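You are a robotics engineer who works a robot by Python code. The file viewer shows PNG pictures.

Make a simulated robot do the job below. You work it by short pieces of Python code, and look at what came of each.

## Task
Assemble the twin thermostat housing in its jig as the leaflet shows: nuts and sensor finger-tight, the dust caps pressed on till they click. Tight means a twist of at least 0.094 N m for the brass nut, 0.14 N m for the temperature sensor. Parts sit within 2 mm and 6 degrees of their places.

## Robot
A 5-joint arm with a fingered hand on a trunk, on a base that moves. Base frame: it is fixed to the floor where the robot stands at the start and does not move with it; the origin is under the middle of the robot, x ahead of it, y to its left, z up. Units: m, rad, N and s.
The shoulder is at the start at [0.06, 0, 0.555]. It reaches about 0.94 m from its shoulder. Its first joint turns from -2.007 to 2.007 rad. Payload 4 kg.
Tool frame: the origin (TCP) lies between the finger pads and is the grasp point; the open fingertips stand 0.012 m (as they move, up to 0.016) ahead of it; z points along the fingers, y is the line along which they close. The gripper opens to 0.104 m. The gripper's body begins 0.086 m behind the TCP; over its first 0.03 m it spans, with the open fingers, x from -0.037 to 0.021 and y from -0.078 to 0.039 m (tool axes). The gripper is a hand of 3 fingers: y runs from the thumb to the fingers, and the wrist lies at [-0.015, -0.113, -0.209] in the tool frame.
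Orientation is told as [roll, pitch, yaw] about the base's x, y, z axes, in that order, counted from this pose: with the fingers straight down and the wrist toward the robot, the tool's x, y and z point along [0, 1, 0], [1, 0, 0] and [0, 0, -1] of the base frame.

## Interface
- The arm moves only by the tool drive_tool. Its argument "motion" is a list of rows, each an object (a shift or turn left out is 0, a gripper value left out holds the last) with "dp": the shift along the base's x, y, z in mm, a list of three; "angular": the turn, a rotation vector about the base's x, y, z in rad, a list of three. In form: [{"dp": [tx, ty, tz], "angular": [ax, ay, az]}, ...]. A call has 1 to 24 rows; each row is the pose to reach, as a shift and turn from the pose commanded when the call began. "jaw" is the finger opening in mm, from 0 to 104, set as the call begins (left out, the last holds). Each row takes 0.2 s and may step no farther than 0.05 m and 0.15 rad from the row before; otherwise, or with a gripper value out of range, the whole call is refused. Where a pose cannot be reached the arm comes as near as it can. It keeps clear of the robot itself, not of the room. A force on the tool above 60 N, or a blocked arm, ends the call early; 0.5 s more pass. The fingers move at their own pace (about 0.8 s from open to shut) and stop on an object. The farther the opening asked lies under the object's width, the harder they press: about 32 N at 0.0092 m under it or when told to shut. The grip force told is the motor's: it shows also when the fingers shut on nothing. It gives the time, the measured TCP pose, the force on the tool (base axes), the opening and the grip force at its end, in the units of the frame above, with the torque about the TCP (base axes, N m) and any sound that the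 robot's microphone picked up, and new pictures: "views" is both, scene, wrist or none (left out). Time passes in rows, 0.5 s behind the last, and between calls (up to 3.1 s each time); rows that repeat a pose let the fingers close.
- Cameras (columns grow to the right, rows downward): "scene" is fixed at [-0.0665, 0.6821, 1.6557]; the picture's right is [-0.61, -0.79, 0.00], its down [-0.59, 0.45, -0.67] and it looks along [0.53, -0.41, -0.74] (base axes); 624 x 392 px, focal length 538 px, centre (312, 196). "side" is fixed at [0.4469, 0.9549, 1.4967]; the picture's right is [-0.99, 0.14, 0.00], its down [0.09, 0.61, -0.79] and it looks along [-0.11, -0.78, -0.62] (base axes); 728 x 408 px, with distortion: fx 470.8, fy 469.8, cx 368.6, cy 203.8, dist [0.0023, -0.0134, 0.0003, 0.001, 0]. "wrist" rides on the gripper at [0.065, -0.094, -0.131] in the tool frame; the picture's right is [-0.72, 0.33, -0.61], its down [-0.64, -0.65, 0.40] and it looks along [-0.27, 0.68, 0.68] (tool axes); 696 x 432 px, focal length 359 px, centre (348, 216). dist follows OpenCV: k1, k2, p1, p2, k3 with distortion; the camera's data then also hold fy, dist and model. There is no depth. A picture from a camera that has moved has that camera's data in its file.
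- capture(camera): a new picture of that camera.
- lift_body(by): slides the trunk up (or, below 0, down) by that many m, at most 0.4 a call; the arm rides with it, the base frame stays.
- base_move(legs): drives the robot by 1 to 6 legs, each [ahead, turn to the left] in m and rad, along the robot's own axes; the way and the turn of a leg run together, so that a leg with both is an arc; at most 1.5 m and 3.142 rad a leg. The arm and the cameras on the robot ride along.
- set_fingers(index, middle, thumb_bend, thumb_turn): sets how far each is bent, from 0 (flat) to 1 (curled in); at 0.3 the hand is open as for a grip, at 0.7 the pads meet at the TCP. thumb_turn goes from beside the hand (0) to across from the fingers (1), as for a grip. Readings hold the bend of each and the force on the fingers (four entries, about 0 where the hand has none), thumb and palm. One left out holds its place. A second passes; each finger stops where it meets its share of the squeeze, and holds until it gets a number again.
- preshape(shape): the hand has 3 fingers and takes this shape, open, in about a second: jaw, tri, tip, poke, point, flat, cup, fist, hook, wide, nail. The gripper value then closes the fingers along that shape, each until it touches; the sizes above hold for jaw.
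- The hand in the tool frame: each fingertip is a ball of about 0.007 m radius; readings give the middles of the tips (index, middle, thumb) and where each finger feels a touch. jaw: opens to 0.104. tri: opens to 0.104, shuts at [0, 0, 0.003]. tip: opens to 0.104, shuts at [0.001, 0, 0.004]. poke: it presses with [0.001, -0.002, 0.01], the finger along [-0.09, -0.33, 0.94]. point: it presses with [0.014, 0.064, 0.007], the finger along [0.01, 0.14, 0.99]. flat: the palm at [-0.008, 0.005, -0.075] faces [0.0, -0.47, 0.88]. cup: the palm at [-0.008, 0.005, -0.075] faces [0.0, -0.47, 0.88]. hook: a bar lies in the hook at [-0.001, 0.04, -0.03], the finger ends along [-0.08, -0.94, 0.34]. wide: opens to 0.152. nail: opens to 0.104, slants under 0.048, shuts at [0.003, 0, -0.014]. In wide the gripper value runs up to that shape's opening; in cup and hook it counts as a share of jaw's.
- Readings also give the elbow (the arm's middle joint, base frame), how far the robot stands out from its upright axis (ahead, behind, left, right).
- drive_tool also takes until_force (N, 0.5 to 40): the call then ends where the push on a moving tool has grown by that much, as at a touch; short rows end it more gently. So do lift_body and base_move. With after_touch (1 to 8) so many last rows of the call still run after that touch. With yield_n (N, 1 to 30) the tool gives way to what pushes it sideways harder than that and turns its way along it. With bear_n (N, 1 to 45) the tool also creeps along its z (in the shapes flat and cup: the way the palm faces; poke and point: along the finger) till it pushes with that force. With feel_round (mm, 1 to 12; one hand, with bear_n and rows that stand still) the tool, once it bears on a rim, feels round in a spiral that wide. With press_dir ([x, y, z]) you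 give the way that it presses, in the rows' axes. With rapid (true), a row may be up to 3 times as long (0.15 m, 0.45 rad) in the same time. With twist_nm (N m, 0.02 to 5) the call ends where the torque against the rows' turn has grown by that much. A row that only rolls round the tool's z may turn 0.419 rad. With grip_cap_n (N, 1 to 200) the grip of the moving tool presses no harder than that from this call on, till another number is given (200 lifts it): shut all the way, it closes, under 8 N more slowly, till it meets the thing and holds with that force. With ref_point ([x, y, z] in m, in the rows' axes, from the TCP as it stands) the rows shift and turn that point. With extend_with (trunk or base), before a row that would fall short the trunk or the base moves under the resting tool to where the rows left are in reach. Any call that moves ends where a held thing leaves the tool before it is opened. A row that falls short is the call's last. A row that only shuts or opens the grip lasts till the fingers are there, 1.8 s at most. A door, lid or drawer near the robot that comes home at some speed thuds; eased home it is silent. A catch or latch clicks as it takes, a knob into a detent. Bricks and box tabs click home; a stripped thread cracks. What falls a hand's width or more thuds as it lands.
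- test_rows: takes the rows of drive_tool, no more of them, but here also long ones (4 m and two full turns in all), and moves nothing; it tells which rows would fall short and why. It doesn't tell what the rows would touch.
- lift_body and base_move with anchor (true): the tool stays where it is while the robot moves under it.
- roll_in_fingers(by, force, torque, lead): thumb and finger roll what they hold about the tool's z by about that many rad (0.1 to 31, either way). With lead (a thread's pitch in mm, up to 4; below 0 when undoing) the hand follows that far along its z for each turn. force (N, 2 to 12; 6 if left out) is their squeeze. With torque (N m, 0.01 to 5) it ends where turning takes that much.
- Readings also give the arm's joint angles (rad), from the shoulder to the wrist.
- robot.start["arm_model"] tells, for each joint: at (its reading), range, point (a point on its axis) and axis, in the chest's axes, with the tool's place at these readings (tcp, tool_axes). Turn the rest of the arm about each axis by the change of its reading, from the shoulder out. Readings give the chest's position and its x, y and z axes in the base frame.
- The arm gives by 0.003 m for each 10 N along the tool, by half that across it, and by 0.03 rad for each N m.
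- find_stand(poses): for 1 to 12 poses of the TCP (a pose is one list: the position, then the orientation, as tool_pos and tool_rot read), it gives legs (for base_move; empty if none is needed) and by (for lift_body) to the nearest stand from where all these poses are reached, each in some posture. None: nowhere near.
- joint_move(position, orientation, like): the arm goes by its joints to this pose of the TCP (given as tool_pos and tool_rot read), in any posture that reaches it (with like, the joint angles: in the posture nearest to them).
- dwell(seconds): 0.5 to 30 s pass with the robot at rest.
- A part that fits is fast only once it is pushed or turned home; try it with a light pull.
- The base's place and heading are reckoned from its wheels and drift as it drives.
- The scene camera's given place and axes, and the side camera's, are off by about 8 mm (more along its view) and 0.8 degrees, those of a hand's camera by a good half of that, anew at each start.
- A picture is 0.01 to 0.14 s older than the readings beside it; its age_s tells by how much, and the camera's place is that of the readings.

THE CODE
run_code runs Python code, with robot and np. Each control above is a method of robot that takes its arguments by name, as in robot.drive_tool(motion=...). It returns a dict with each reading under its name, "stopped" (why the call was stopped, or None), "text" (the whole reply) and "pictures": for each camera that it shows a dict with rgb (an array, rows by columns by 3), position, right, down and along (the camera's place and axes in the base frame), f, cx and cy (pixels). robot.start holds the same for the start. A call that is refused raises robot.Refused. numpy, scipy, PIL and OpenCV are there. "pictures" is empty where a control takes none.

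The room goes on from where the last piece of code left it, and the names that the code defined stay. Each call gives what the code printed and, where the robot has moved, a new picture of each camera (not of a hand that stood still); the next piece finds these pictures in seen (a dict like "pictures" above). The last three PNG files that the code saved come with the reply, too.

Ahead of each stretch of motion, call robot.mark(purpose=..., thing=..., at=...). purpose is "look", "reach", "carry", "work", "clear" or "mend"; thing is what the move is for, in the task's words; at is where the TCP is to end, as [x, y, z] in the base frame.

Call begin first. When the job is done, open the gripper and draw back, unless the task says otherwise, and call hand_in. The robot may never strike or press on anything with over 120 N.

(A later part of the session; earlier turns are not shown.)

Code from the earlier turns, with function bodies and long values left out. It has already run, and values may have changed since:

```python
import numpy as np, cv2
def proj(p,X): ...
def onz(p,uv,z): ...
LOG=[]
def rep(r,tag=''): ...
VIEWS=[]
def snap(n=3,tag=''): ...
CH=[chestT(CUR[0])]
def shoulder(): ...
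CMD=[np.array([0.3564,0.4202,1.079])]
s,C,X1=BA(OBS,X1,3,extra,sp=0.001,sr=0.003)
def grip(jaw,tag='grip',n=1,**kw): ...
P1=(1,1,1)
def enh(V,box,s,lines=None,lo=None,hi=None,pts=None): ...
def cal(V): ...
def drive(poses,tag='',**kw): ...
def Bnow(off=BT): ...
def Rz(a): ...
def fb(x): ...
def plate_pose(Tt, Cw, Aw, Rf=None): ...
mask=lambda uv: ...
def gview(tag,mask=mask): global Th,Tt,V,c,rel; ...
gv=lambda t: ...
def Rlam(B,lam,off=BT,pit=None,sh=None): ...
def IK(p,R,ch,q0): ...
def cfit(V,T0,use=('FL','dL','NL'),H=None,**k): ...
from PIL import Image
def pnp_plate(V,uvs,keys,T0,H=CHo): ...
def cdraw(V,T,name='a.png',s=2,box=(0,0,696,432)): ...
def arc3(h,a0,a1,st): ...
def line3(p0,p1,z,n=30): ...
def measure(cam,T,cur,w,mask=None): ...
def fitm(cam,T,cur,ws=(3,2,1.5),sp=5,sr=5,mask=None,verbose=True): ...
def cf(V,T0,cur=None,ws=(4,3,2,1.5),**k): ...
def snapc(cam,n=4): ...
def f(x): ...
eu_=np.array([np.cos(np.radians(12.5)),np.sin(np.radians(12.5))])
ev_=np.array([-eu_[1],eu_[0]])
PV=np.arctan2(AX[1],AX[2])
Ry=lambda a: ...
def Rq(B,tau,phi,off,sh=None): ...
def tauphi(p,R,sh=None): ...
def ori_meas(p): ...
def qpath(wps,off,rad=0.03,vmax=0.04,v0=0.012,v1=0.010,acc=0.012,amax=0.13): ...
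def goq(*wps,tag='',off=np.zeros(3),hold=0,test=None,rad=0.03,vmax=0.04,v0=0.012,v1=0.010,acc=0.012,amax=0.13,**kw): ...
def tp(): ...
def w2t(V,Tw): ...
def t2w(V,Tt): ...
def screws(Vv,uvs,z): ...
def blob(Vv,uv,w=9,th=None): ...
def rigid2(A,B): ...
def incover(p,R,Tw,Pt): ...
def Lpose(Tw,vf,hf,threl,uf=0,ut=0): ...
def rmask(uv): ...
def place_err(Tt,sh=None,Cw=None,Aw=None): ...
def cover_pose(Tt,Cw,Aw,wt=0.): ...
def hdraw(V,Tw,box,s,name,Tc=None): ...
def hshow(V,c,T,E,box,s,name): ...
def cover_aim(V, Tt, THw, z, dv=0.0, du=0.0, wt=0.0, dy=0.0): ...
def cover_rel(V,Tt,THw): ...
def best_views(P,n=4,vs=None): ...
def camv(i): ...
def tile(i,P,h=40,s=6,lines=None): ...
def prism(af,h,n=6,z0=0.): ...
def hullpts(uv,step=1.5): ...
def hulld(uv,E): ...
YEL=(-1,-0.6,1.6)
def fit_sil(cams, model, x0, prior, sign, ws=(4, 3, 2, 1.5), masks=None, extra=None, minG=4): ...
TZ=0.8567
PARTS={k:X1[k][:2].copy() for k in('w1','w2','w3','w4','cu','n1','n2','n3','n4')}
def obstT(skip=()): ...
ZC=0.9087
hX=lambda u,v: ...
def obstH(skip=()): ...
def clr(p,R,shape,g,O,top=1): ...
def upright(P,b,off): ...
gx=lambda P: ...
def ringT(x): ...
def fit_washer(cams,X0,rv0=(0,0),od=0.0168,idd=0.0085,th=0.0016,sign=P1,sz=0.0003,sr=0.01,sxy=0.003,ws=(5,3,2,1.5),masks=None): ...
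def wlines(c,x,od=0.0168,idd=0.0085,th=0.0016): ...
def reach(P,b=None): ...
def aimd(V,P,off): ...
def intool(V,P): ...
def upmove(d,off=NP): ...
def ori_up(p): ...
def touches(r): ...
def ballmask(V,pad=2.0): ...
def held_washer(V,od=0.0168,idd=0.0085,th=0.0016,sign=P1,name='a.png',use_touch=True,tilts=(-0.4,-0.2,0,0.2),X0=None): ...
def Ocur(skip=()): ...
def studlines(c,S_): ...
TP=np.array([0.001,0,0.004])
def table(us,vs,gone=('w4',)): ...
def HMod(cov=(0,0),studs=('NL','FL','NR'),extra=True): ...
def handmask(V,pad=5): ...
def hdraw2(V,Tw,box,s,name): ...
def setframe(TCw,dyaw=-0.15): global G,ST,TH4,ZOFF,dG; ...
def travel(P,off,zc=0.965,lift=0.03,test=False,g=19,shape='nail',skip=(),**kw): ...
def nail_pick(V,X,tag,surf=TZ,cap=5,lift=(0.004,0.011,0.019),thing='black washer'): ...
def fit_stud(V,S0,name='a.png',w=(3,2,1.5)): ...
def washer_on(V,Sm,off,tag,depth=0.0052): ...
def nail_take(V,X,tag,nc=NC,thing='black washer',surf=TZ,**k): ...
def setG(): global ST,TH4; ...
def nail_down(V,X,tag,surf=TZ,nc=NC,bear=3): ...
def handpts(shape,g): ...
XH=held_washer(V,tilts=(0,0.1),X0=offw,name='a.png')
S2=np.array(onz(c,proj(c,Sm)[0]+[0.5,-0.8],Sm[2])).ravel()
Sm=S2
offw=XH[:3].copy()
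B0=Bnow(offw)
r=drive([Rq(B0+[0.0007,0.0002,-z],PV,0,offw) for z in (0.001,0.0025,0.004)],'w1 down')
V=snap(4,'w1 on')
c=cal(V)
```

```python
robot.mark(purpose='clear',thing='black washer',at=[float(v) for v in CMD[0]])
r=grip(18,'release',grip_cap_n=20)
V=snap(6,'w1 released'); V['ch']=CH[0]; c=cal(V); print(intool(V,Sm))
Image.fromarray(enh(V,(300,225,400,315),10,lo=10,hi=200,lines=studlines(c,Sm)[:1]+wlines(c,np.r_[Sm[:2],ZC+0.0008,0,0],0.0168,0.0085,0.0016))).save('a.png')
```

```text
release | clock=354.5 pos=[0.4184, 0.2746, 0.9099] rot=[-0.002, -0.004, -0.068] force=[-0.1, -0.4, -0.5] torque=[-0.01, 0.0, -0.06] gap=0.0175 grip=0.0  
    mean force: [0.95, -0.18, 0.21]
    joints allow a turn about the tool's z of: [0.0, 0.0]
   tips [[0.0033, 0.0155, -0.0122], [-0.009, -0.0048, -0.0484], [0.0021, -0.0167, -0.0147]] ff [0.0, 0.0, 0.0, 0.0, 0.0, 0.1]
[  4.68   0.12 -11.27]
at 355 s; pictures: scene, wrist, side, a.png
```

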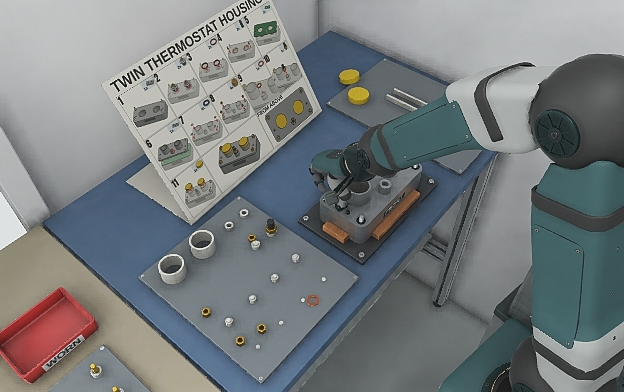

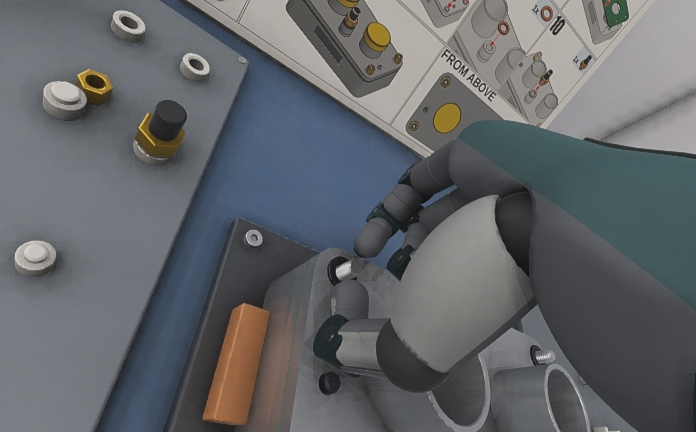

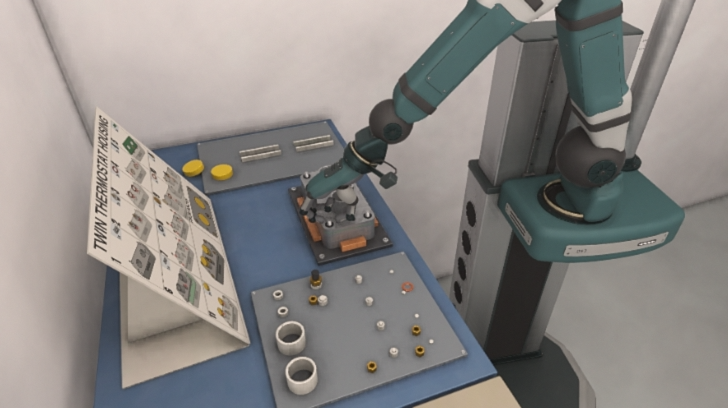

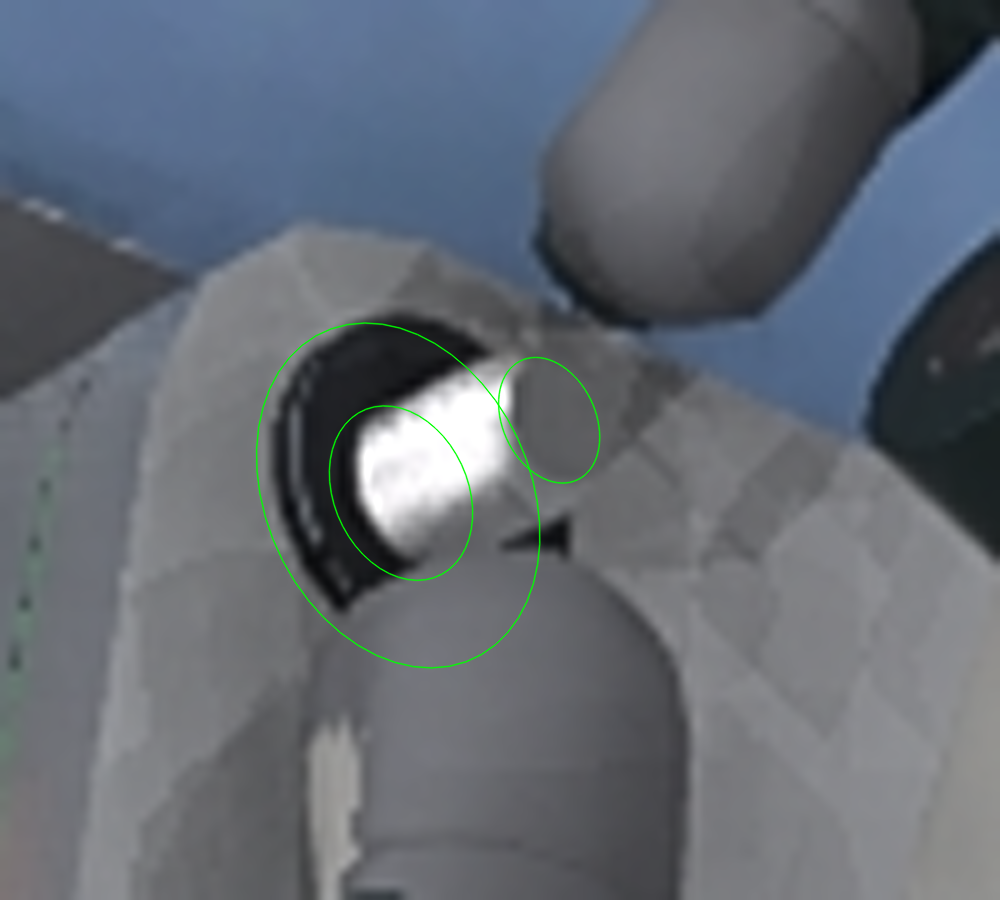

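```python
hm=handmask(V,2)
mk=lambda uv:hm(uv)&((uv[:,0]<346)|(uv[:,1]>277))&(uv[:,1]<285)
Pm=prism(0.0168,0.0016,48,-0.0008)
def mod(x): t,R=ringT(x); return t+Pm@R.T
x,mad,E=fit_sil([c],mod,[*Sm[:2],ZC+0.0008,0,0],[0.002,0.002,0.0002,0.2,0.2],P1,ws=(5,3,2,1.5),masks=[mk]); print(x,mad,(x[:2]-Sm[:2])*1e3,np.degrees(x[3:]))
Image.fromarray(enh(V,(320,245,375,300),18,lo=10,hi=200,lines=studlines(c,np.r_[x[:2],Sm[2]])[:2]+wlines(c,x,0.0168,0.0085,0.0016)+wlines(c,x,0.0168,0.0085,-0.0016)[:1])).save('a.png')
```

```text
[ 0.422   0.2772  0.9095 -0.0292  0.0105] 0.06079216935678744 [ 1.7178 -1.5502] [-1.6726  0.6006]
at 355 s; pictures: a.png
```

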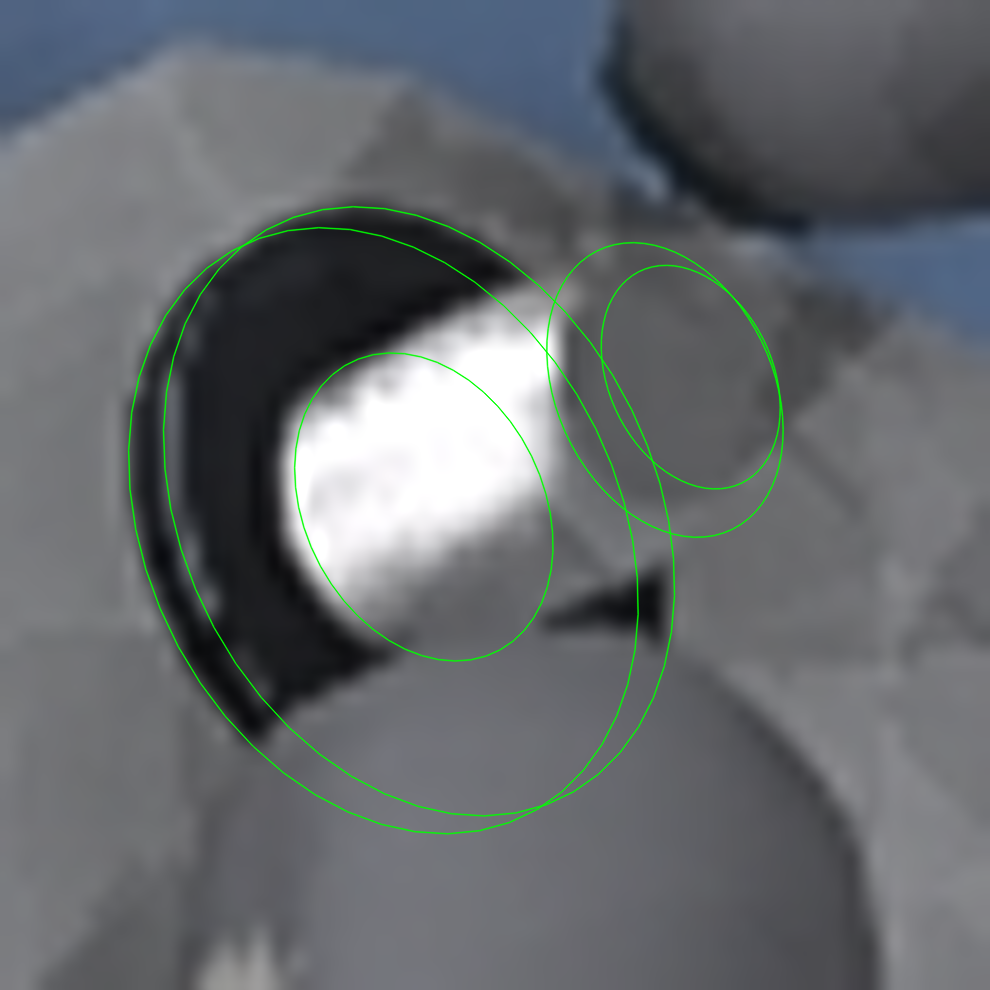

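```python
import os
print([(i,v['tag']) for i,v in enumerate(VIEWS)])
print(os.getcwd(),os.listdir('.'))
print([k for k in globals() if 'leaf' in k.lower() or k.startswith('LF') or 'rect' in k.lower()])
```

```text
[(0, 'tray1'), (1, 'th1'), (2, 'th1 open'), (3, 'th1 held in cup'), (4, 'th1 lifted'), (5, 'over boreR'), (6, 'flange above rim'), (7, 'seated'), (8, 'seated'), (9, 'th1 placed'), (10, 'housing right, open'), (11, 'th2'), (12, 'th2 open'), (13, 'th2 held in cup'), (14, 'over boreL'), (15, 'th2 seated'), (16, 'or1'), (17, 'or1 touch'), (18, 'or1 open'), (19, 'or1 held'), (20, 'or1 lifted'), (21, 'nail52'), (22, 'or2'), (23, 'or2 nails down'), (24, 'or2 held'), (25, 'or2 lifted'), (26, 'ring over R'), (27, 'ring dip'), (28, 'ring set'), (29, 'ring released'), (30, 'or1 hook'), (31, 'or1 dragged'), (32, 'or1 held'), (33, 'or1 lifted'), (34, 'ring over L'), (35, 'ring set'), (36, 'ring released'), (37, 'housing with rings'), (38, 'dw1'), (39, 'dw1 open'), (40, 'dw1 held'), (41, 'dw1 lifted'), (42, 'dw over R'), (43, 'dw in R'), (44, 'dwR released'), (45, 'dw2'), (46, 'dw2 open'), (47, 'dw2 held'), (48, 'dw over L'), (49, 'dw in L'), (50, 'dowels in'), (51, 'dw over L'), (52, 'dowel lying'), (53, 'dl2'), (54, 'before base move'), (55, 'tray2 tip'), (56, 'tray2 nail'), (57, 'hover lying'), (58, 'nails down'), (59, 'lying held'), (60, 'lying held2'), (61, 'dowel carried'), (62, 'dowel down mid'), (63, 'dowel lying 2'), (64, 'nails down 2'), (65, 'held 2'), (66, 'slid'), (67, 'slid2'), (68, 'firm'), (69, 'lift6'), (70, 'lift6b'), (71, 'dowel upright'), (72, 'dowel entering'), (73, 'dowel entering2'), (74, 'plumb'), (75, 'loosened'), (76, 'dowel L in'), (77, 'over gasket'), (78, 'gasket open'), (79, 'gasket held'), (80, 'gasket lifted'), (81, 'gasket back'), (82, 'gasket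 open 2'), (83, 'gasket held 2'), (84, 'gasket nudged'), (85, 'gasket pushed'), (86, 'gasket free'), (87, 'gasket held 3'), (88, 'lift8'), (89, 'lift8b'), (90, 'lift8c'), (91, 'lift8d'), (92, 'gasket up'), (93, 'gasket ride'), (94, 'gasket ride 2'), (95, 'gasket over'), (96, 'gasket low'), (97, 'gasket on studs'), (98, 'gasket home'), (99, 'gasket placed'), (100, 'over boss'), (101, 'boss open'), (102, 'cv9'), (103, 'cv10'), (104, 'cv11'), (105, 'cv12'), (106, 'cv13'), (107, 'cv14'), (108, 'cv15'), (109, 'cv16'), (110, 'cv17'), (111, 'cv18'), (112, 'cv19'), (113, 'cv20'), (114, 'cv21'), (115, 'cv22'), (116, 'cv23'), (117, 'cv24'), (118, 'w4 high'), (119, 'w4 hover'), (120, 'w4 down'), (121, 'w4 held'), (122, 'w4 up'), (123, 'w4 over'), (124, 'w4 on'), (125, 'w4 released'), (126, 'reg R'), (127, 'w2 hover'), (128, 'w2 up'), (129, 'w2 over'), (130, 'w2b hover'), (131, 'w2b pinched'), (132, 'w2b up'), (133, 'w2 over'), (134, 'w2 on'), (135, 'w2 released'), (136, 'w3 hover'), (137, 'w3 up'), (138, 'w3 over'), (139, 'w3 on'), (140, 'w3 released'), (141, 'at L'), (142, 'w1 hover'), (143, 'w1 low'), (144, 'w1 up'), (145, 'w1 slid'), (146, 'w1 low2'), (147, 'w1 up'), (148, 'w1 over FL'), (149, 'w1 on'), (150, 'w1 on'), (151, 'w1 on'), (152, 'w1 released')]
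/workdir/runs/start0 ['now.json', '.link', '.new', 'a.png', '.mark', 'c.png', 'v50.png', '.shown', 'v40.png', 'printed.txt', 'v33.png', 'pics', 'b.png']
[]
at 355 s; pictures: none, as the robot has not moved
```

```python
ids=[0,5,10,14,37,50,54,93,99,117,126,141]
M=Image.new('RGB',(3*464,4*288))
for k,i in enumerate(ids): M.paste(Image.fromarray(VIEWS[i]['rgb']).resize((464,288)),((k%3)*464,(k//3)*288))
M.save('a.png')
```

```text
at 355 s; pictures: a.png
```

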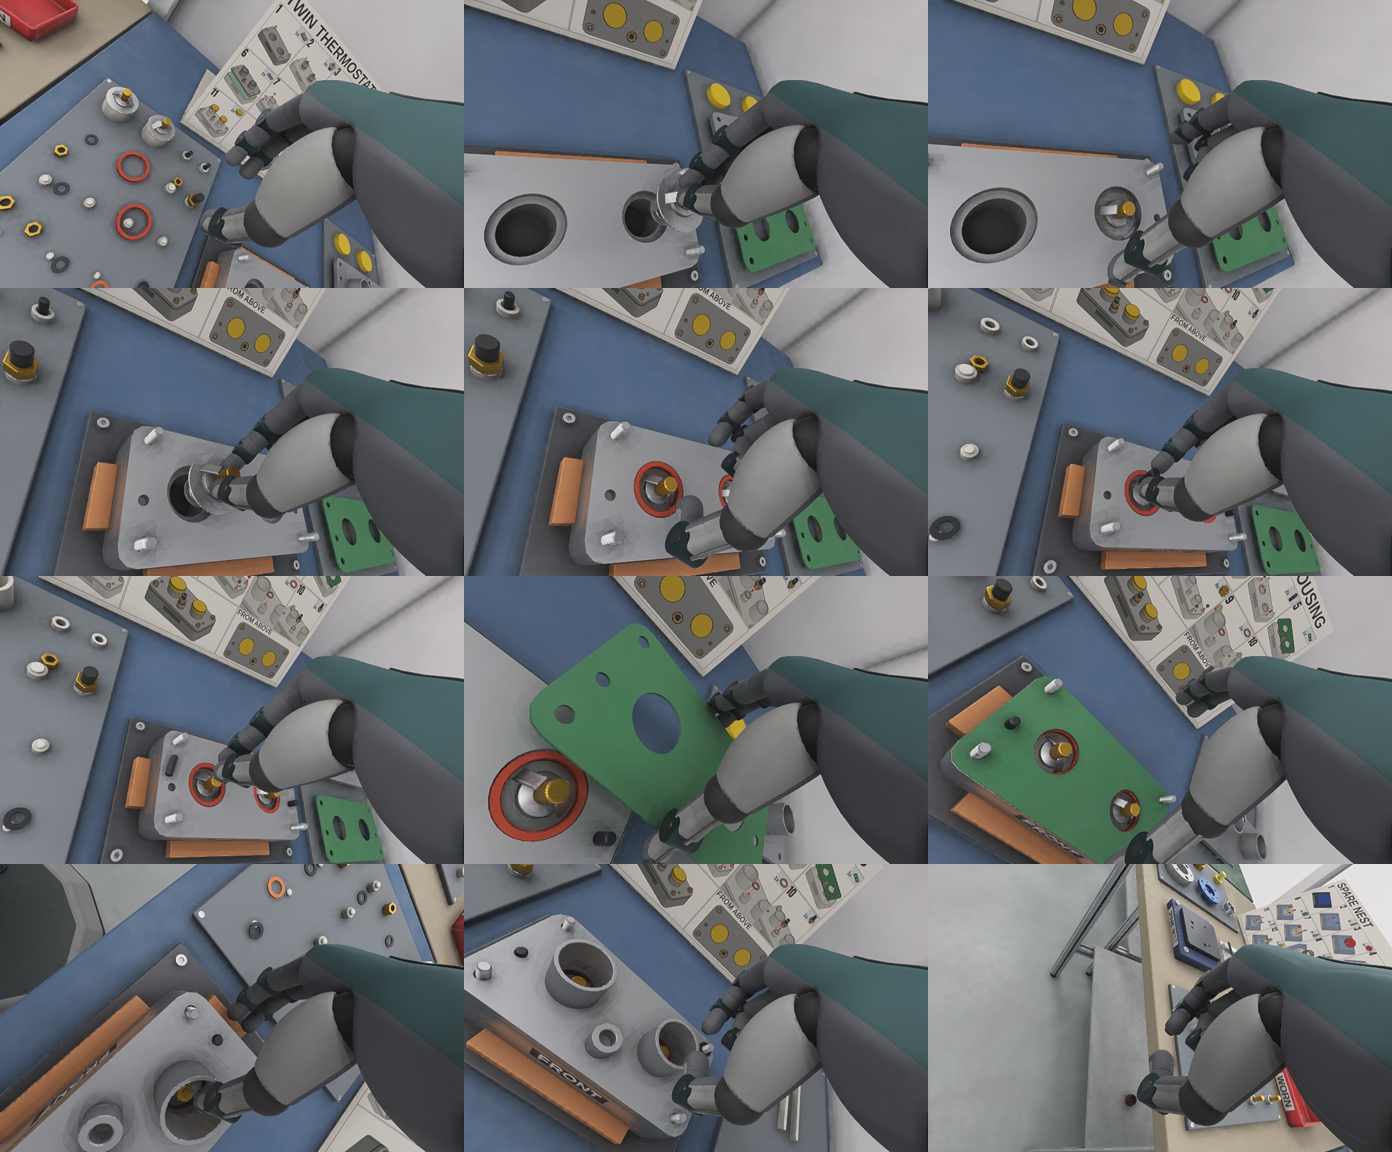

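```python
import cv2
S=np.mean([robot.capture(camera='scene')['pictures']['scene']['rgb'].astype(np.float32) for i in range(8)],0)
src=np.float32([[100,88],[261,-14],[321,111],[189,224]]); dst=np.float32([[0,0],[1400,0],[1400,1000],[0,1000]])
W=cv2.warpPerspective(S,cv2.getPerspectiveTransform(src,dst),(1400,1000),flags=cv2.INTER_LANCZOS4); Image.fromarray(np.clip(W,0,255).astype(np.uint8)).save('a.png')
ids=[38,45,99,148,151,139,133,123,77]
M=Image.new('RGB',(3*464,3*288))
for k,i in enumerate(ids): M.paste(Image.fromarray(VIEWS[i]['rgb']).resize((464,288)),((k%3)*464,(k//3)*288))
M.save('b.png')
```

```text
at 355 s; pictures: a.png, b.png
```

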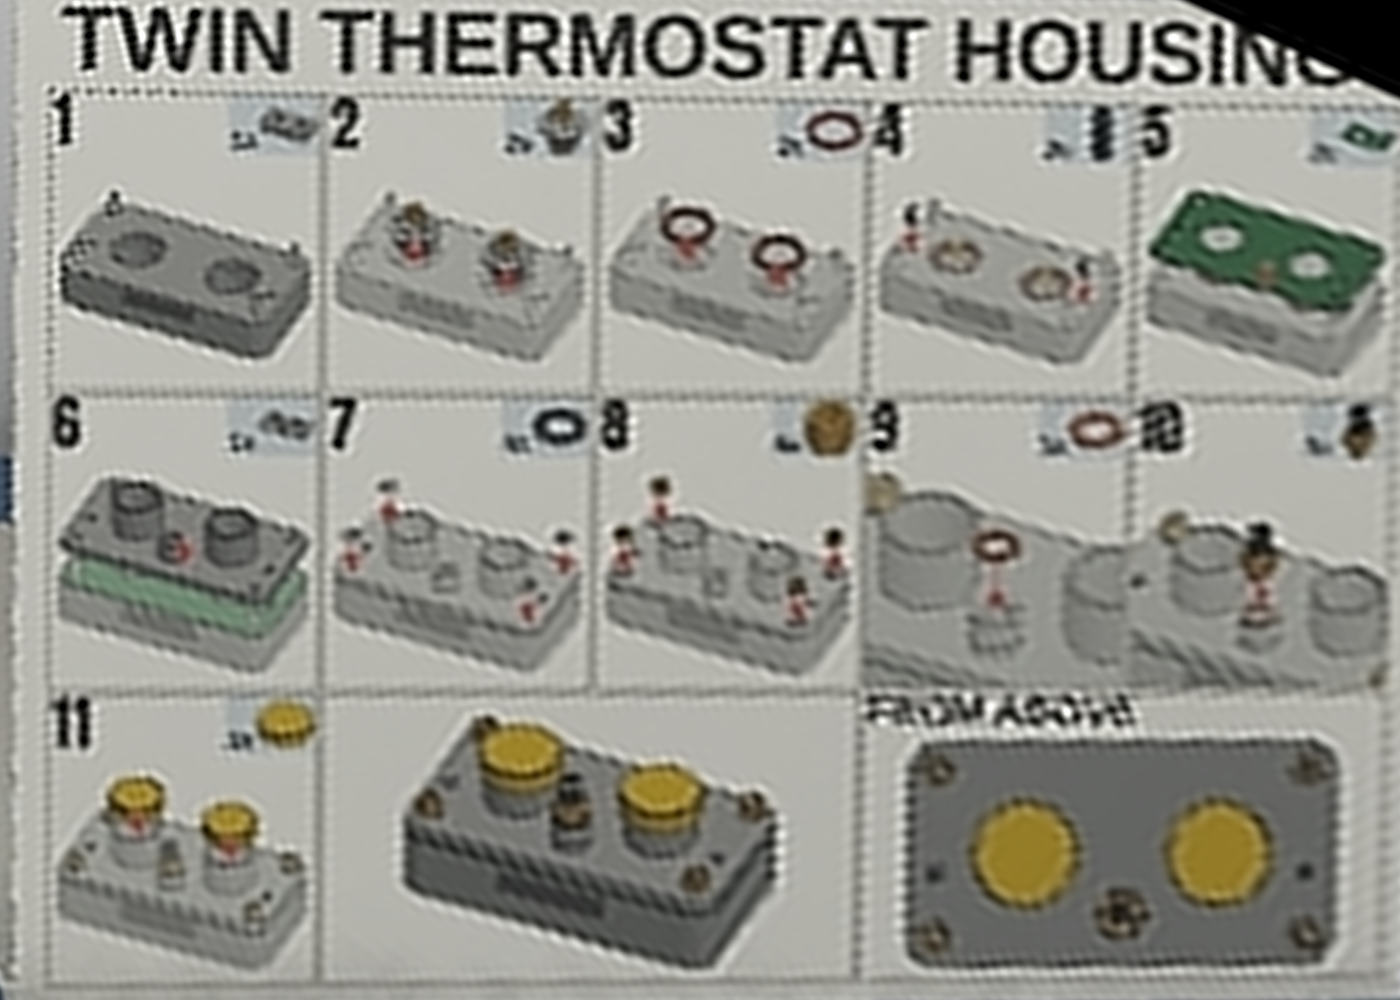

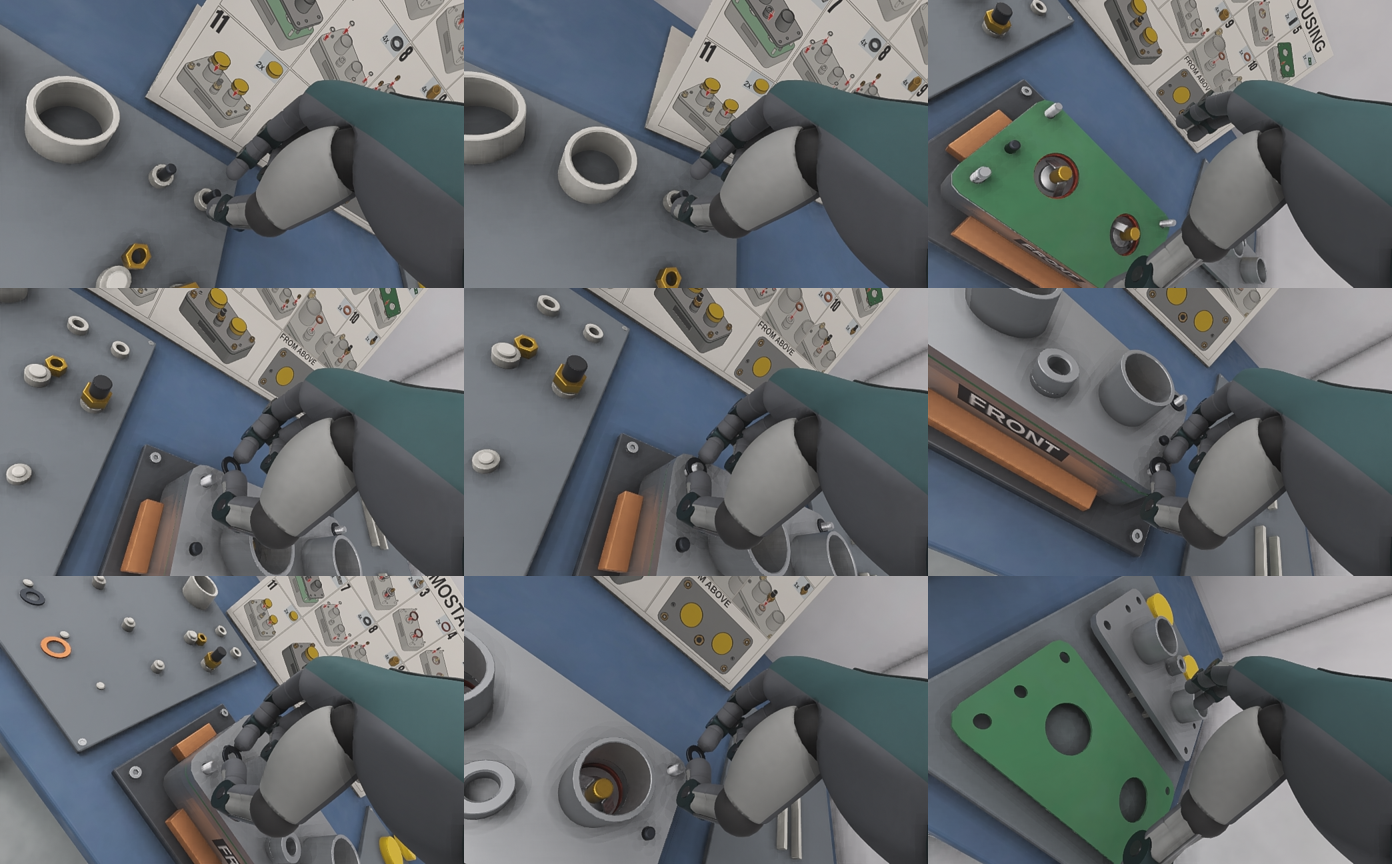

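```python
PARTS['w1']=np.array([0.,0.03])
sh=shoulder(); print(sh)
for name,s in (('L',sh),('R',np.r_[-0.03*eu_+0.03*ev_,1.042]),('R-.02',np.r_[-0.03*eu_-0.02*ev_,1.042]),('R.08',np.r_[-0.03*eu_+0.08*ev_,1.042])):
    for k in ('n1','n2','n3','n4'):
        P=np.r_[gx([*PARTS[k],0])[:2],TZ+0.0085]; p,R=Rq(P,PV,0,TP,s); print(name,k,np.degrees(np.arctan2(R[1,1],R[0,1])).round(1),np.linalg.norm(p[:2]-s[:2]).round(3),clr(p,R,'tip',20,Ocur((k,)),top=3))
print(YEL,P1)
print({k:np.round(v,4) for k,v in X1.items()})
```

```text
[-0.0556  0.2934  1.0422]
L n1 30.4 0.504 [(7.7, 'ttip', 'pE'), (9.0, 'ttip', 'pE'), (10.9, 'tIP', 'pE')]
L n2 33.6 0.432 [(2.5, 'ttip', 'q3'), (14.3, 'iDIP', 'pE'), (15.3, 'iDIP', 'pE')]
L n3 29.2 0.408 [(13.9, 'ttip', 'q2'), (15.7, 'iDIP', 'n2'), (18.8, 'itip', 'n2')]
L n4 12.5 0.53 [(-5.3, 'ttip', 'pA'), (-4.7, 'ttip', 'pA'), (6.7, 'tIP', 'pA')]
R n1 51.6 0.675 [(11.0, 'ttip', 'pE'), (11.1, 'tIP', 'pE'), (12.2, 'tIP', 'pE')]
R n2 56.2 0.618 [(5.0, 'ttip', 'q3'), (9.1, 'ttip', 'n3'), (10.0, 'tIP', 'n3')]
R n3 54.2 0.585 [(7.2, 'iDIP', 'n2'), (8.0, 'ttip', 'q2'), (11.1, 'itip', 'n2')]
R n4 37.6 0.636 [(-0.5, 'ttip', 'pA'), (1.2, 'ttip', 'pA'), (6.2, 'tIP', 'sensor')]
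R-.02 n1 54.8 0.709 [(11.7, 'ttip', 'pE'), (11.8, 'tIP', 'pE'), (12.6, 'tIP', 'pE')]
R-.02 n2 59.4 0.655 [(5.4, 'ttip', 'q3'), (8.4, 'ttip', 'n3'), (9.6, 'tIP', 'n3')]
R-.02 n3 57.7 0.62 [(6.6, 'iDIP', 'n2'), (7.3, 'ttip', 'q2'), (10.1, 'itip', 'n2')]
R-.02 n4 41.6 0.66 [(-0.2, 'ttip', 'pA'), (2.2, 'ttip', 'pA'), (4.1, 'tIP', 'sensor')]
R.08 n1 48.2 0.644 [(10.4, 'ttip', 'pE'), (10.6, 'tIP', 'pE'), (11.8, 'ttip', 'pE')]
R.08 n2 52.7 0.584 [(4.2, 'ttip', 'q3'), (10.1, 'ttip', 'n3'), (10.5, 'tIP', 'n3')]
R.08 n3 50.4 0.552 [(8.2, 'iDIP', 'n2'), (9.1, 'ttip', 'q2'), (12.0, 'itip', 'n2')]
R.08 n4 33.4 0.615 [(-1.7, 'ttip', 'pA'), (0.1, 'ttip', 'pA'), (8.1, 'tIP', 'sensor')]
(-1, -0.6, 1.6) (1, 1, 1)
{'t1a': array([0.565 , 0.3859, 0.8572]), 't1b': array([0.285 , 0.3179, 0.8572]), 't1c': array([0.2287, 0.5491, 0.8572]), 'th1top': array([0.4961, 0.5019, 0.9095]), 'th2top': array([0.4796, 0.5698, 0.9093]), 'or1': array([0.4283, 0.4859, 0.8614]), 'or2': array([0.3714, 0.4289, 0.8611]), 'dw1top': array([0.5218, 0.3998, 0.877 ]), 'dw2top': array([0.5119, 0.4386, 0.8773]), 'senstop': array([0.4541, 0.3812, 0.8912]), 'w1': array([0.4149, 0.5521, 0.8581]), 'w2': array([0.3439, 0.5222, 0.8581]), 'w3': array([0.2875, 0.4569, 0.8582]), 'w4': array([0.3205, 0.3627, 0.8598]), 'cu': array([0.2913, 0.405 , 0.8585]), 'n1': array([0.3736, 0.5593, 0.8669]), 'n2': array([0.2975, 0.5435, 0.8669]), 'n3': array([0.2954, 0.5043, 0.8669]), 'n4': array([0.46  , 0.4204, 0.8669]), 'studFL': array([0.4215, 0.2757, 0.9212]), 'studNL': array([0.346 , 0.2571, 0.9212]), 'studFR': array([0.463 , 0.1053, 0.9212]), 'studNR': array([0.3877, 0.0868, 0.9212]), 'dhL': array([0.3755, 0.2641, 0.899 ]), 'dhR': array([0.4174, 0.0929, 0.899 ]), 'boreL': array([0.3943, 0.2254, 0.899 ]), 'boreR': array([0.4161, 0.1361, 0.899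 ]), 'jigFL': array([0.4415, 0.3111, 0.8622]), 'jigNL': array([0.3131, 0.2803, 0.8631]), 'capL': array([ 0.6686, -0.0042,  0.871 ]), 'capR': array([ 0.6911, -0.1039,  0.8697]), 'covL': array([ 0.5732, -0.0401,  0.9089]), 'covR': array([ 0.5935, -0.1282,  0.9091]), 'covboss': array([ 0.6108, -0.078 ,  0.8939]), 'covFL': array([0.6004, 0.0098, 0.8766]), 'covNL': array([ 0.5244, -0.0085,  0.8768]), 'covdL': array([0.5708, 0.0039, 0.8776]), 'covNR': array([ 0.5668, -0.1804,  0.8762]), 'gFL': array([ 0.4638, -0.0223,  0.8716]), 'gdL': array([ 0.4175, -0.0338,  0.8716]), 'gFR': array([ 0.5061, -0.1945,  0.8716]), 'gdR': array([ 0.4597, -0.2054,  0.8714]), 'gNR': array([ 0.4303, -0.2122,  0.8721]), 'gR': array([ 0.4586, -0.1633,  0.8711]), 't2a': array([0.698 , 0.059 , 0.8555]), 't2b': array([ 0.7498, -0.1603,  0.8571]), 't2c': array([ 0.3587, -0.0252,  0.8554]), 't2d': array([ 0.4116, -0.2447,  0.8569]), 'pA': array([0.444 , 0.4234, 0.8692]), 'pB': array([0.3774, 0.3806, 0.8675]), 'pC': array([0.364 , 0.4336, 0.8679]), 'pD': array([0.3517, 0.4875, 0.867 ]), 'pE': array([0.3384, 0.5413, 0.8674]), 'q1': array([0.301 , 0.4183, 0.8593]), 'q2': array([0.2878, 0.4716, 0.859 ]), 'q3': array([0.2746, 0.5253, 0.8598]), 'q4': array([0.313 , 0.3658, 0.859 ]), 't1d': array([0.5089, 0.6172, 0.8572]), 'fl2': array([0.4802, 0.57  , 0.8868]), 'w1i': array([0.4149, 0.5521, 0.8574]), 'or1t': array([0.4292, 0.4849, 0.8613]), 'or1b': array([0.4299, 0.4848, 0.8553]), 'w2i': array([0.3441, 0.5222, 0.8573]), 'w3i': array([0.2876, 0.4569, 0.8573]), 'cup1': array([0.4962, 0.5018, 0.8855]), 'cup2': array([0.48  , 0.5697, 0.8855])}
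at 355 s; pictures: none, as the robot has not moved
```

```python
NH=0.0097; NAF=0.013
def nutmod(x,z0=TZ):
    return np.r_[x[:2],z0]+prism(NAF,NH)@Rz(x[2]).T
def nutlines(c,P):
    return [proj(c,np.vstack([P[:6],P[:1]])),proj(c,np.vstack([P[6:],P[6:7]]))]+[proj(c,P[[i,i+6]]) for i in range(6)]
def fit_nut(V,X0,ths=(0,15,30,45),mask=True,name=None,ws=(6,4,2,1.5)):
    c=cal(V); hm=handmask(V,2) if mask else (lambda uv:np.ones(len(uv),bool)); out=[]
    for t in ths:
        x,mad,E=fit_sil([c],nutmod,[X0[0],X0[1],np.radians(t)],[0.004,0.004,0.4],YEL,ws=ws,masks=[hm]); out.append((mad,x,len(E[0])))
    mad,x,n=min(out,key=lambda a:a[0]); print('nut',x[:2].round(4),(np.degrees(x[2])%60).round(1),round(mad,2),n,intool(V,np.r_[x[:2],TZ+NH]),[round(o[0],2) for o in out])
    uv=proj(c,np.r_[x[:2],TZ+0.005])[0].astype(int)
    im=enh(V,(uv[0]-35,uv[1]-35,uv[0]+35,uv[1]+35),7,lo=10,hi=220,lines=nutlines(c,nutmod(x)))
    if name: Image.fromarray(im).save(name)
    return x,im
ims=[]
def yblob(V,P,r=22):
    c=cal(V); uv=proj(c,P)[0]; f=V['f32']; y=(f[...,0]+0.6*f[...,1])/1.6-f[...,2]>35; yy,xx=np.nonzero(y); m=np.hypot(xx-uv[0],yy-uv[1])<r
    if m.sum()<20: return None
    return np.array(onz(c,np.array([xx[m].mean(),yy[m].mean()]),P[2])).ravel()
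for i,k in ((127,'n2'),(127,'n1'),(136,'n2'),(136,'n3'),(142,'n1'),(142,'n2'),(148,'n4')):
    P=yblob(VIEWS[i],np.r_[(gx([*PARTS[k],0])[:2] if i>140 else PARTS[k]),TZ+0.005],35)
    if P is None: print(i,k,None); continue
    try: print(i,k,end=' '); x,im=fit_nut(VIEWS[i],P); ims.append(im)
    except Exception as e: print('fail',e)
M=Image.new('RGB',(4*490,2*490))
for k,im in enumerate(ims): M.paste(Image.fromarray(im),((k%4)*490,(k//4)*490))
M.save('a.png')
```

```text
127 n2 nut [0.3025 0.5388] 53.5 0.28 72 [54.5  -8.68 -0.25] [np.float64(0.29), np.float64(0.29), np.float64(0.28), np.float64(0.29)]
127 n1 nut [0.3793 0.5541] 2.5 0.13 18 [ 1.3  48.86 -0.09] [np.float64(0.14), np.float64(0.14), np.float64(0.14), np.float64(0.13)]
136 n2 nut [0.3023 0.5383] 3.4 0.28 52 [45.4  76.84 -1.04] [np.float64(0.28), np.float64(0.33), np.float64(0.39), np.float64(0.33)]
136 n3 nut [0.2999 0.4994] 5.1 0.3 63 [24.62 43.87 -0.99] [np.float64(0.33), np.float64(0.33), np.float64(0.3), np.float64(0.3)]
142 n1 nut [0.3727 0.5645] 6.0 0.35 68 [ 42.52 -36.1   19.97] [np.float64(0.39), np.float64(0.35), np.float64(0.35), np.float64(0.36)]
142 n2 None
148 n4 nut [0.4585 0.4222] 27.6 0.21 47 [151.05  26.18  68.53] [np.float64(0.22), np.float64(0.23), np.float64(0.22), np.float64(0.21)]
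at 355 s; pictures: a.png
```

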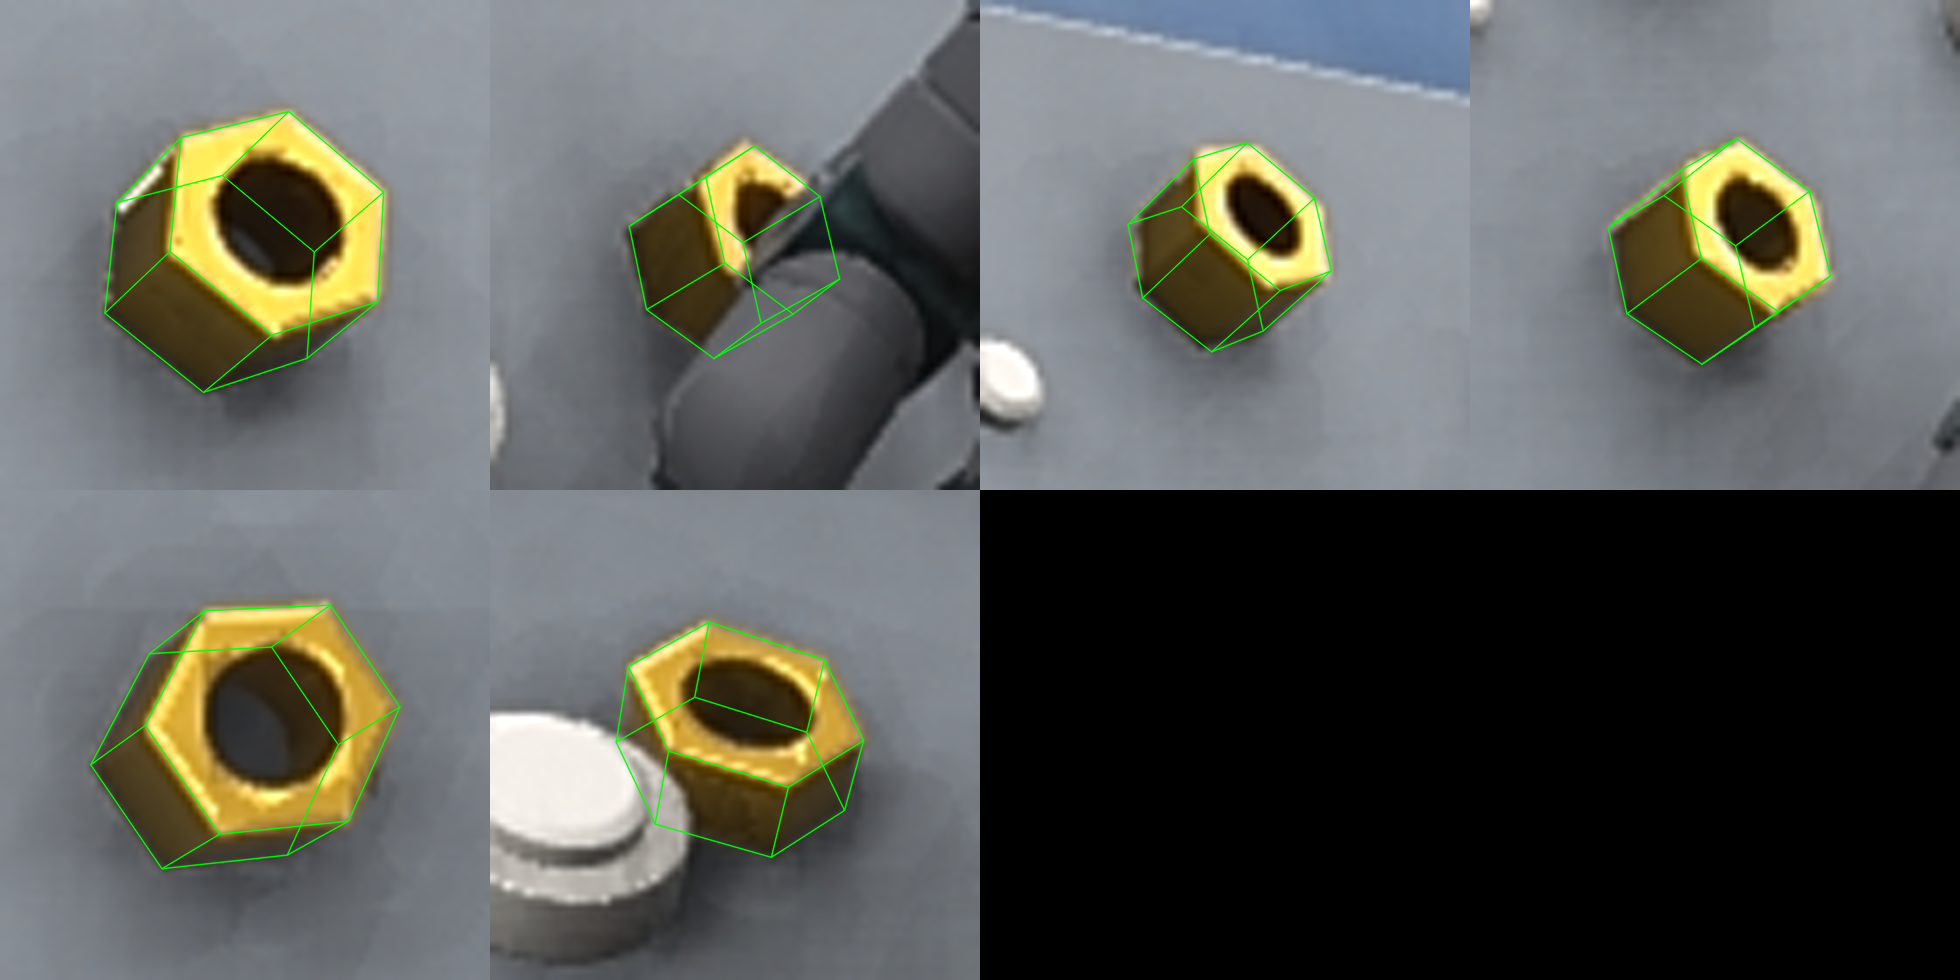

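```python
N4=np.array([0.4585,0.4222]); pa,Ra=Rq(np.r_[N4,TZ+0.0085],PV,0,TP); ex,ey=Ra[:,0],Ra[:,1]
for o in Ocur(('n4',)):
    d=np.r_[o[1]-N4,0]
    if np.linalg.norm(d)<0.08: print(o[0],(d@ex*1e3).round(1),(d@ey*1e3).round(1),o[2],round(o[3]-TZ,4))
for dx in (0,-4,-8):
    for dy in (6,10,14):
        p,R=Rq(np.r_[N4,TZ+0.0085]+(ex*dx+ey*dy)*1e-3,PV,0,TP); print(dx,dy,clr(p,R,'tip',20,Ocur(('n4',)),top=3))
TB=np.array([0,-0.008,0.0033])
for d in (0,1):
    p,R=Rq(np.r_[N4,TZ+NH+0.006]+d*(ex*-6+ey*10)*1e-3,PV,0,TB); print('drag',clr(p,R,'tip',0,Ocur(('n4',)),top=3))
for t,r in LOG:
    if r.get('shape')=='tip' and t.startswith(('grip','pinch','close','open')): print(t,r['finger_gap'],r['fingertips'][0],r['fingertips'][2])
```

```text
pA 7.6 -15.3 0.008 0.0095
pA 7.6 -15.3 0.0053 0.0125
dw1top -31.6 55.9 0.0075 0.0093
dw2top 8.4 54.2 0.0075 0.0093
sensor -35.8 -14.2 0.011 0.0203
sensor -35.8 -14.2 0.007 0.0353
0 6 [(-5.1, 'ttip', 'pA'), (-3.0, 'ttip', 'pA'), (6.2, 'tIP', 'pA')]
0 10 [(-2.9, 'ttip', 'pA'), (-2.1, 'ttip', 'pA'), (6.2, 'tIP', 'pA')]
0 14 [(-0.7, 'ttip', 'pA'), (0.2, 'ttip', 'pA'), (6.2, 'tIP', 'pA')]
-4 6 [(-1.7, 'ttip', 'pA'), (-0.6, 'ttip', 'pA'), (6.2, 'tIP', 'pA')]
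-4 10 [(-1.0, 'ttip', 'pA'), (1.2, 'ttip', 'pA'), (6.2, 'tIP', 'pA')]
-4 14 [(1.0, 'ttip', 'pA'), (2.8, 'ttip', 'pA'), (6.2, 'tIP', 'pA')]
-8 6 [(0.9, 'ttip', 'pA'), (3.1, 'ttip', 'pA'), (6.4, 'tIP', 'pA')]
-8 10 [(2.1, 'ttip', 'pA'), (4.4, 'ttip', 'pA'), (6.4, 'tIP', 'pA')]
-8 14 [(3.7, 'ttip', 'pA'), (5.9, 'ttip', 'pA'), (6.5, 'tIP', 'pA')]
drag [(3.3, 'ttip', 'pA'), (4.9, 'ttip', 'pA'), (12.8, 'tIP', 'pA')]
drag [(14.2, 'tIP', 'sensor'), (14.2, 'ttip', 'pA'), (14.9, 'tIP', 'sensor')]
grip 0.0052 [0.001, 0.0097, 0.0038] [0.0, -0.0122, 0.003]
grip 0.0424 [0.0, 0.0283, 0.0039] [0.0, -0.0299, 0.0026]
grip 0.0003 [0.0006, 0.0071, 0.0045] [0.0003, -0.0106, 0.0035]
grip 0.0002 [0.001, 0.0089, 0.0044] [0.0002, -0.0092, 0.0042]
grip 0.0 [0.0014, 0.0052, 0.0043] [0.0003, -0.0069, 0.0031]
at 355 s; pictures: none, as the robot has not moved
```

```python
FLm=0.5*(Sm+np.r_[0.4220,0.2772,Sm[2]]); print(FLm)
N1=np.array([0.3727,0.5645])
robot.mark(purpose='reach',thing='brass nut',at=[float(v) for v in Rq(np.r_[N1,TZ+0.009],PV,0,TP)[0]])
r=travel(np.r_[N1,TZ+0.062],TP,zc=0.955,lift=0.02,g=18,skip=('FL',),tag='to n1',vmax=0.048,v1=0.012)
r=rep(robot.preshape(shape='tip'),'tip')
r=drive([Rq(np.r_[N1,TZ+z],PV,0,TP) for z in (0.058,0.05,0.041,0.034,0.030)],'n1 hover',jaw=24)
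print(r['fingertips'])
V=snap(4,'n1 hover'); V['ch']=CH[0]
x,im=fit_nut(V,N1,name='a.png')
```

```text
[0.4211 0.278  0.9213]
11 clear [(18.1, 'mDIP', 'neckL', 0), (40.4, 'tIP', 'neckL', 1), (63.4, 'ttip', 'n1', 10)]
to n1 | clock=357.2 pos=[0.3732, 0.5634, 0.9213] rot=[-0.004, -0.003, 0.539] force=[0.9, -0.3, 0.4] torque=[-0.02, -0.01, 0.01] gap=0.0175 grip=0.0  
    joints allow a turn about the tool's z of: [0.0, 0.0]
tip | clock=358.1 pos=[0.3731, 0.5638, 0.9215] rot=[-0.003, -0.009, 0.539] force=[0.9, 0.3, -0.2] torque=[0.01, 0.04, 0.0] gap=0.0921 grip=0.1  
n1 hover | clock=359.6 pos=[0.3735, 0.564, 0.8901] rot=[-0.003, -0.009, 0.539] force=[-0.1, -0.4, -0.5] torque=[0.02, 0.0, -0.02] gap=0.0272 grip=7.1  
    joints allow a turn about the tool's z of: [0.0, 0.0]
[[-0.0001, 0.0164, 0.0035], [-0.0093, -0.0041, -0.0481], [-0.0002, -0.0196, 0.0019]]
nut [0.3722 0.5647] 6.3 0.21 46 [ 1.44 -1.57 23.35] [np.float64(0.21), np.float64(0.21), np.float64(0.21), np.float64(0.21)]
at 360 s; pictures: scene, wrist, side, a.png
```

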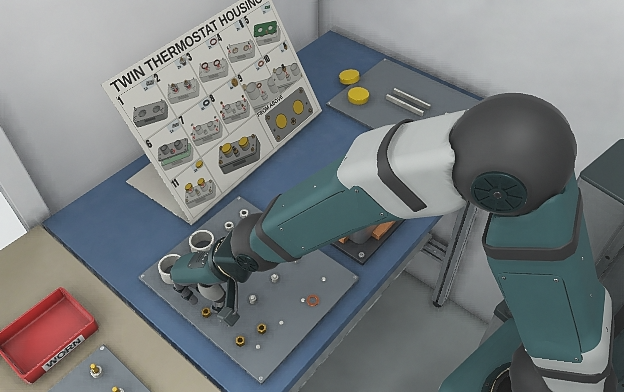

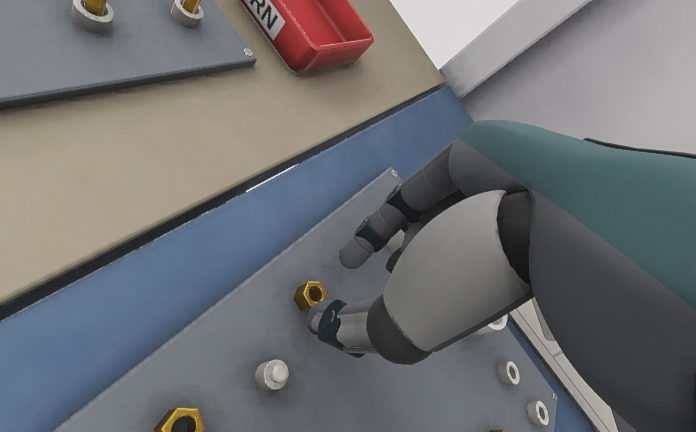

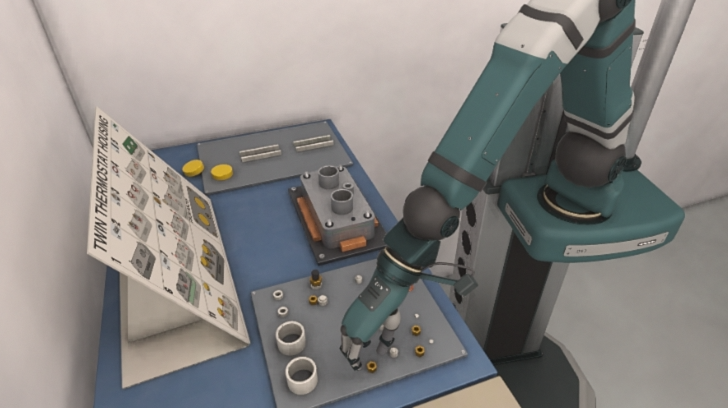

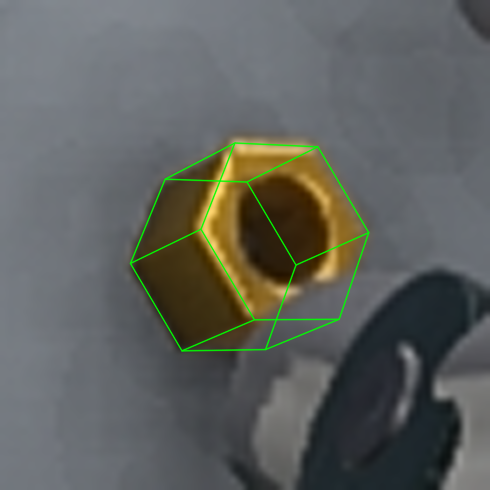

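```python
TPN=np.array([0.0004,-0.001,0.0035])
def nut_down(V,x,tag,h=0.0083):
    Bt=aimd(V,[x[0],x[1],TZ+h],TPN); B0=Bnow(TPN); hh=B0[2]-Bt[2]; print('shift',((Bt-B0)*1e3).round(1))
    zs=[z for z in (0.020,0.011,0.005,0.0015) if z<hh-0.002]+[0,0]
    r=drive([Rq(Bt+[0,0,z],PV,0,TPN) for z in zs],'down '+tag,bear_n=2); print(r['fingertips'],r['finger forces']); return r
r=nut_down(V,x,'n1'); XN=x
V=snap(4,'n1 down'); V['ch']=CH[0]
x,im=fit_nut(V,XN,ths=(6,),name='a.png')
```

```text
shift [ -0.9   0.6 -21.3]
down n1 | clock=360.9 pos=[0.3732, 0.5652, 0.8706] rot=[-0.002, -0.009, 0.539] force=[-0.1, -1.5, 6.0] torque=[-0.01, 0.08, 0.02] gap=0.0234 grip=0.1  
    touch: [[0.0025, 0.0195, 0.0129], -, [0.0039, -0.0234, 0.0125]]
    joints allow a turn about the tool's z of: [0.0, 0.0]
[[-0.0008, 0.0184, 0.0034], [-0.0089, -0.0039, -0.0475], [-0.0008, -0.0203, 0.003]] [1.9, 0.0, 0.0, 0.1, 3.3, 0.1]
nut [0.3723 0.5647] 6.2 0.3 41 [ 0.13 -1.67  3.51] [np.float64(0.3)]
at 361 s; pictures: scene, wrist, side, a.png
```

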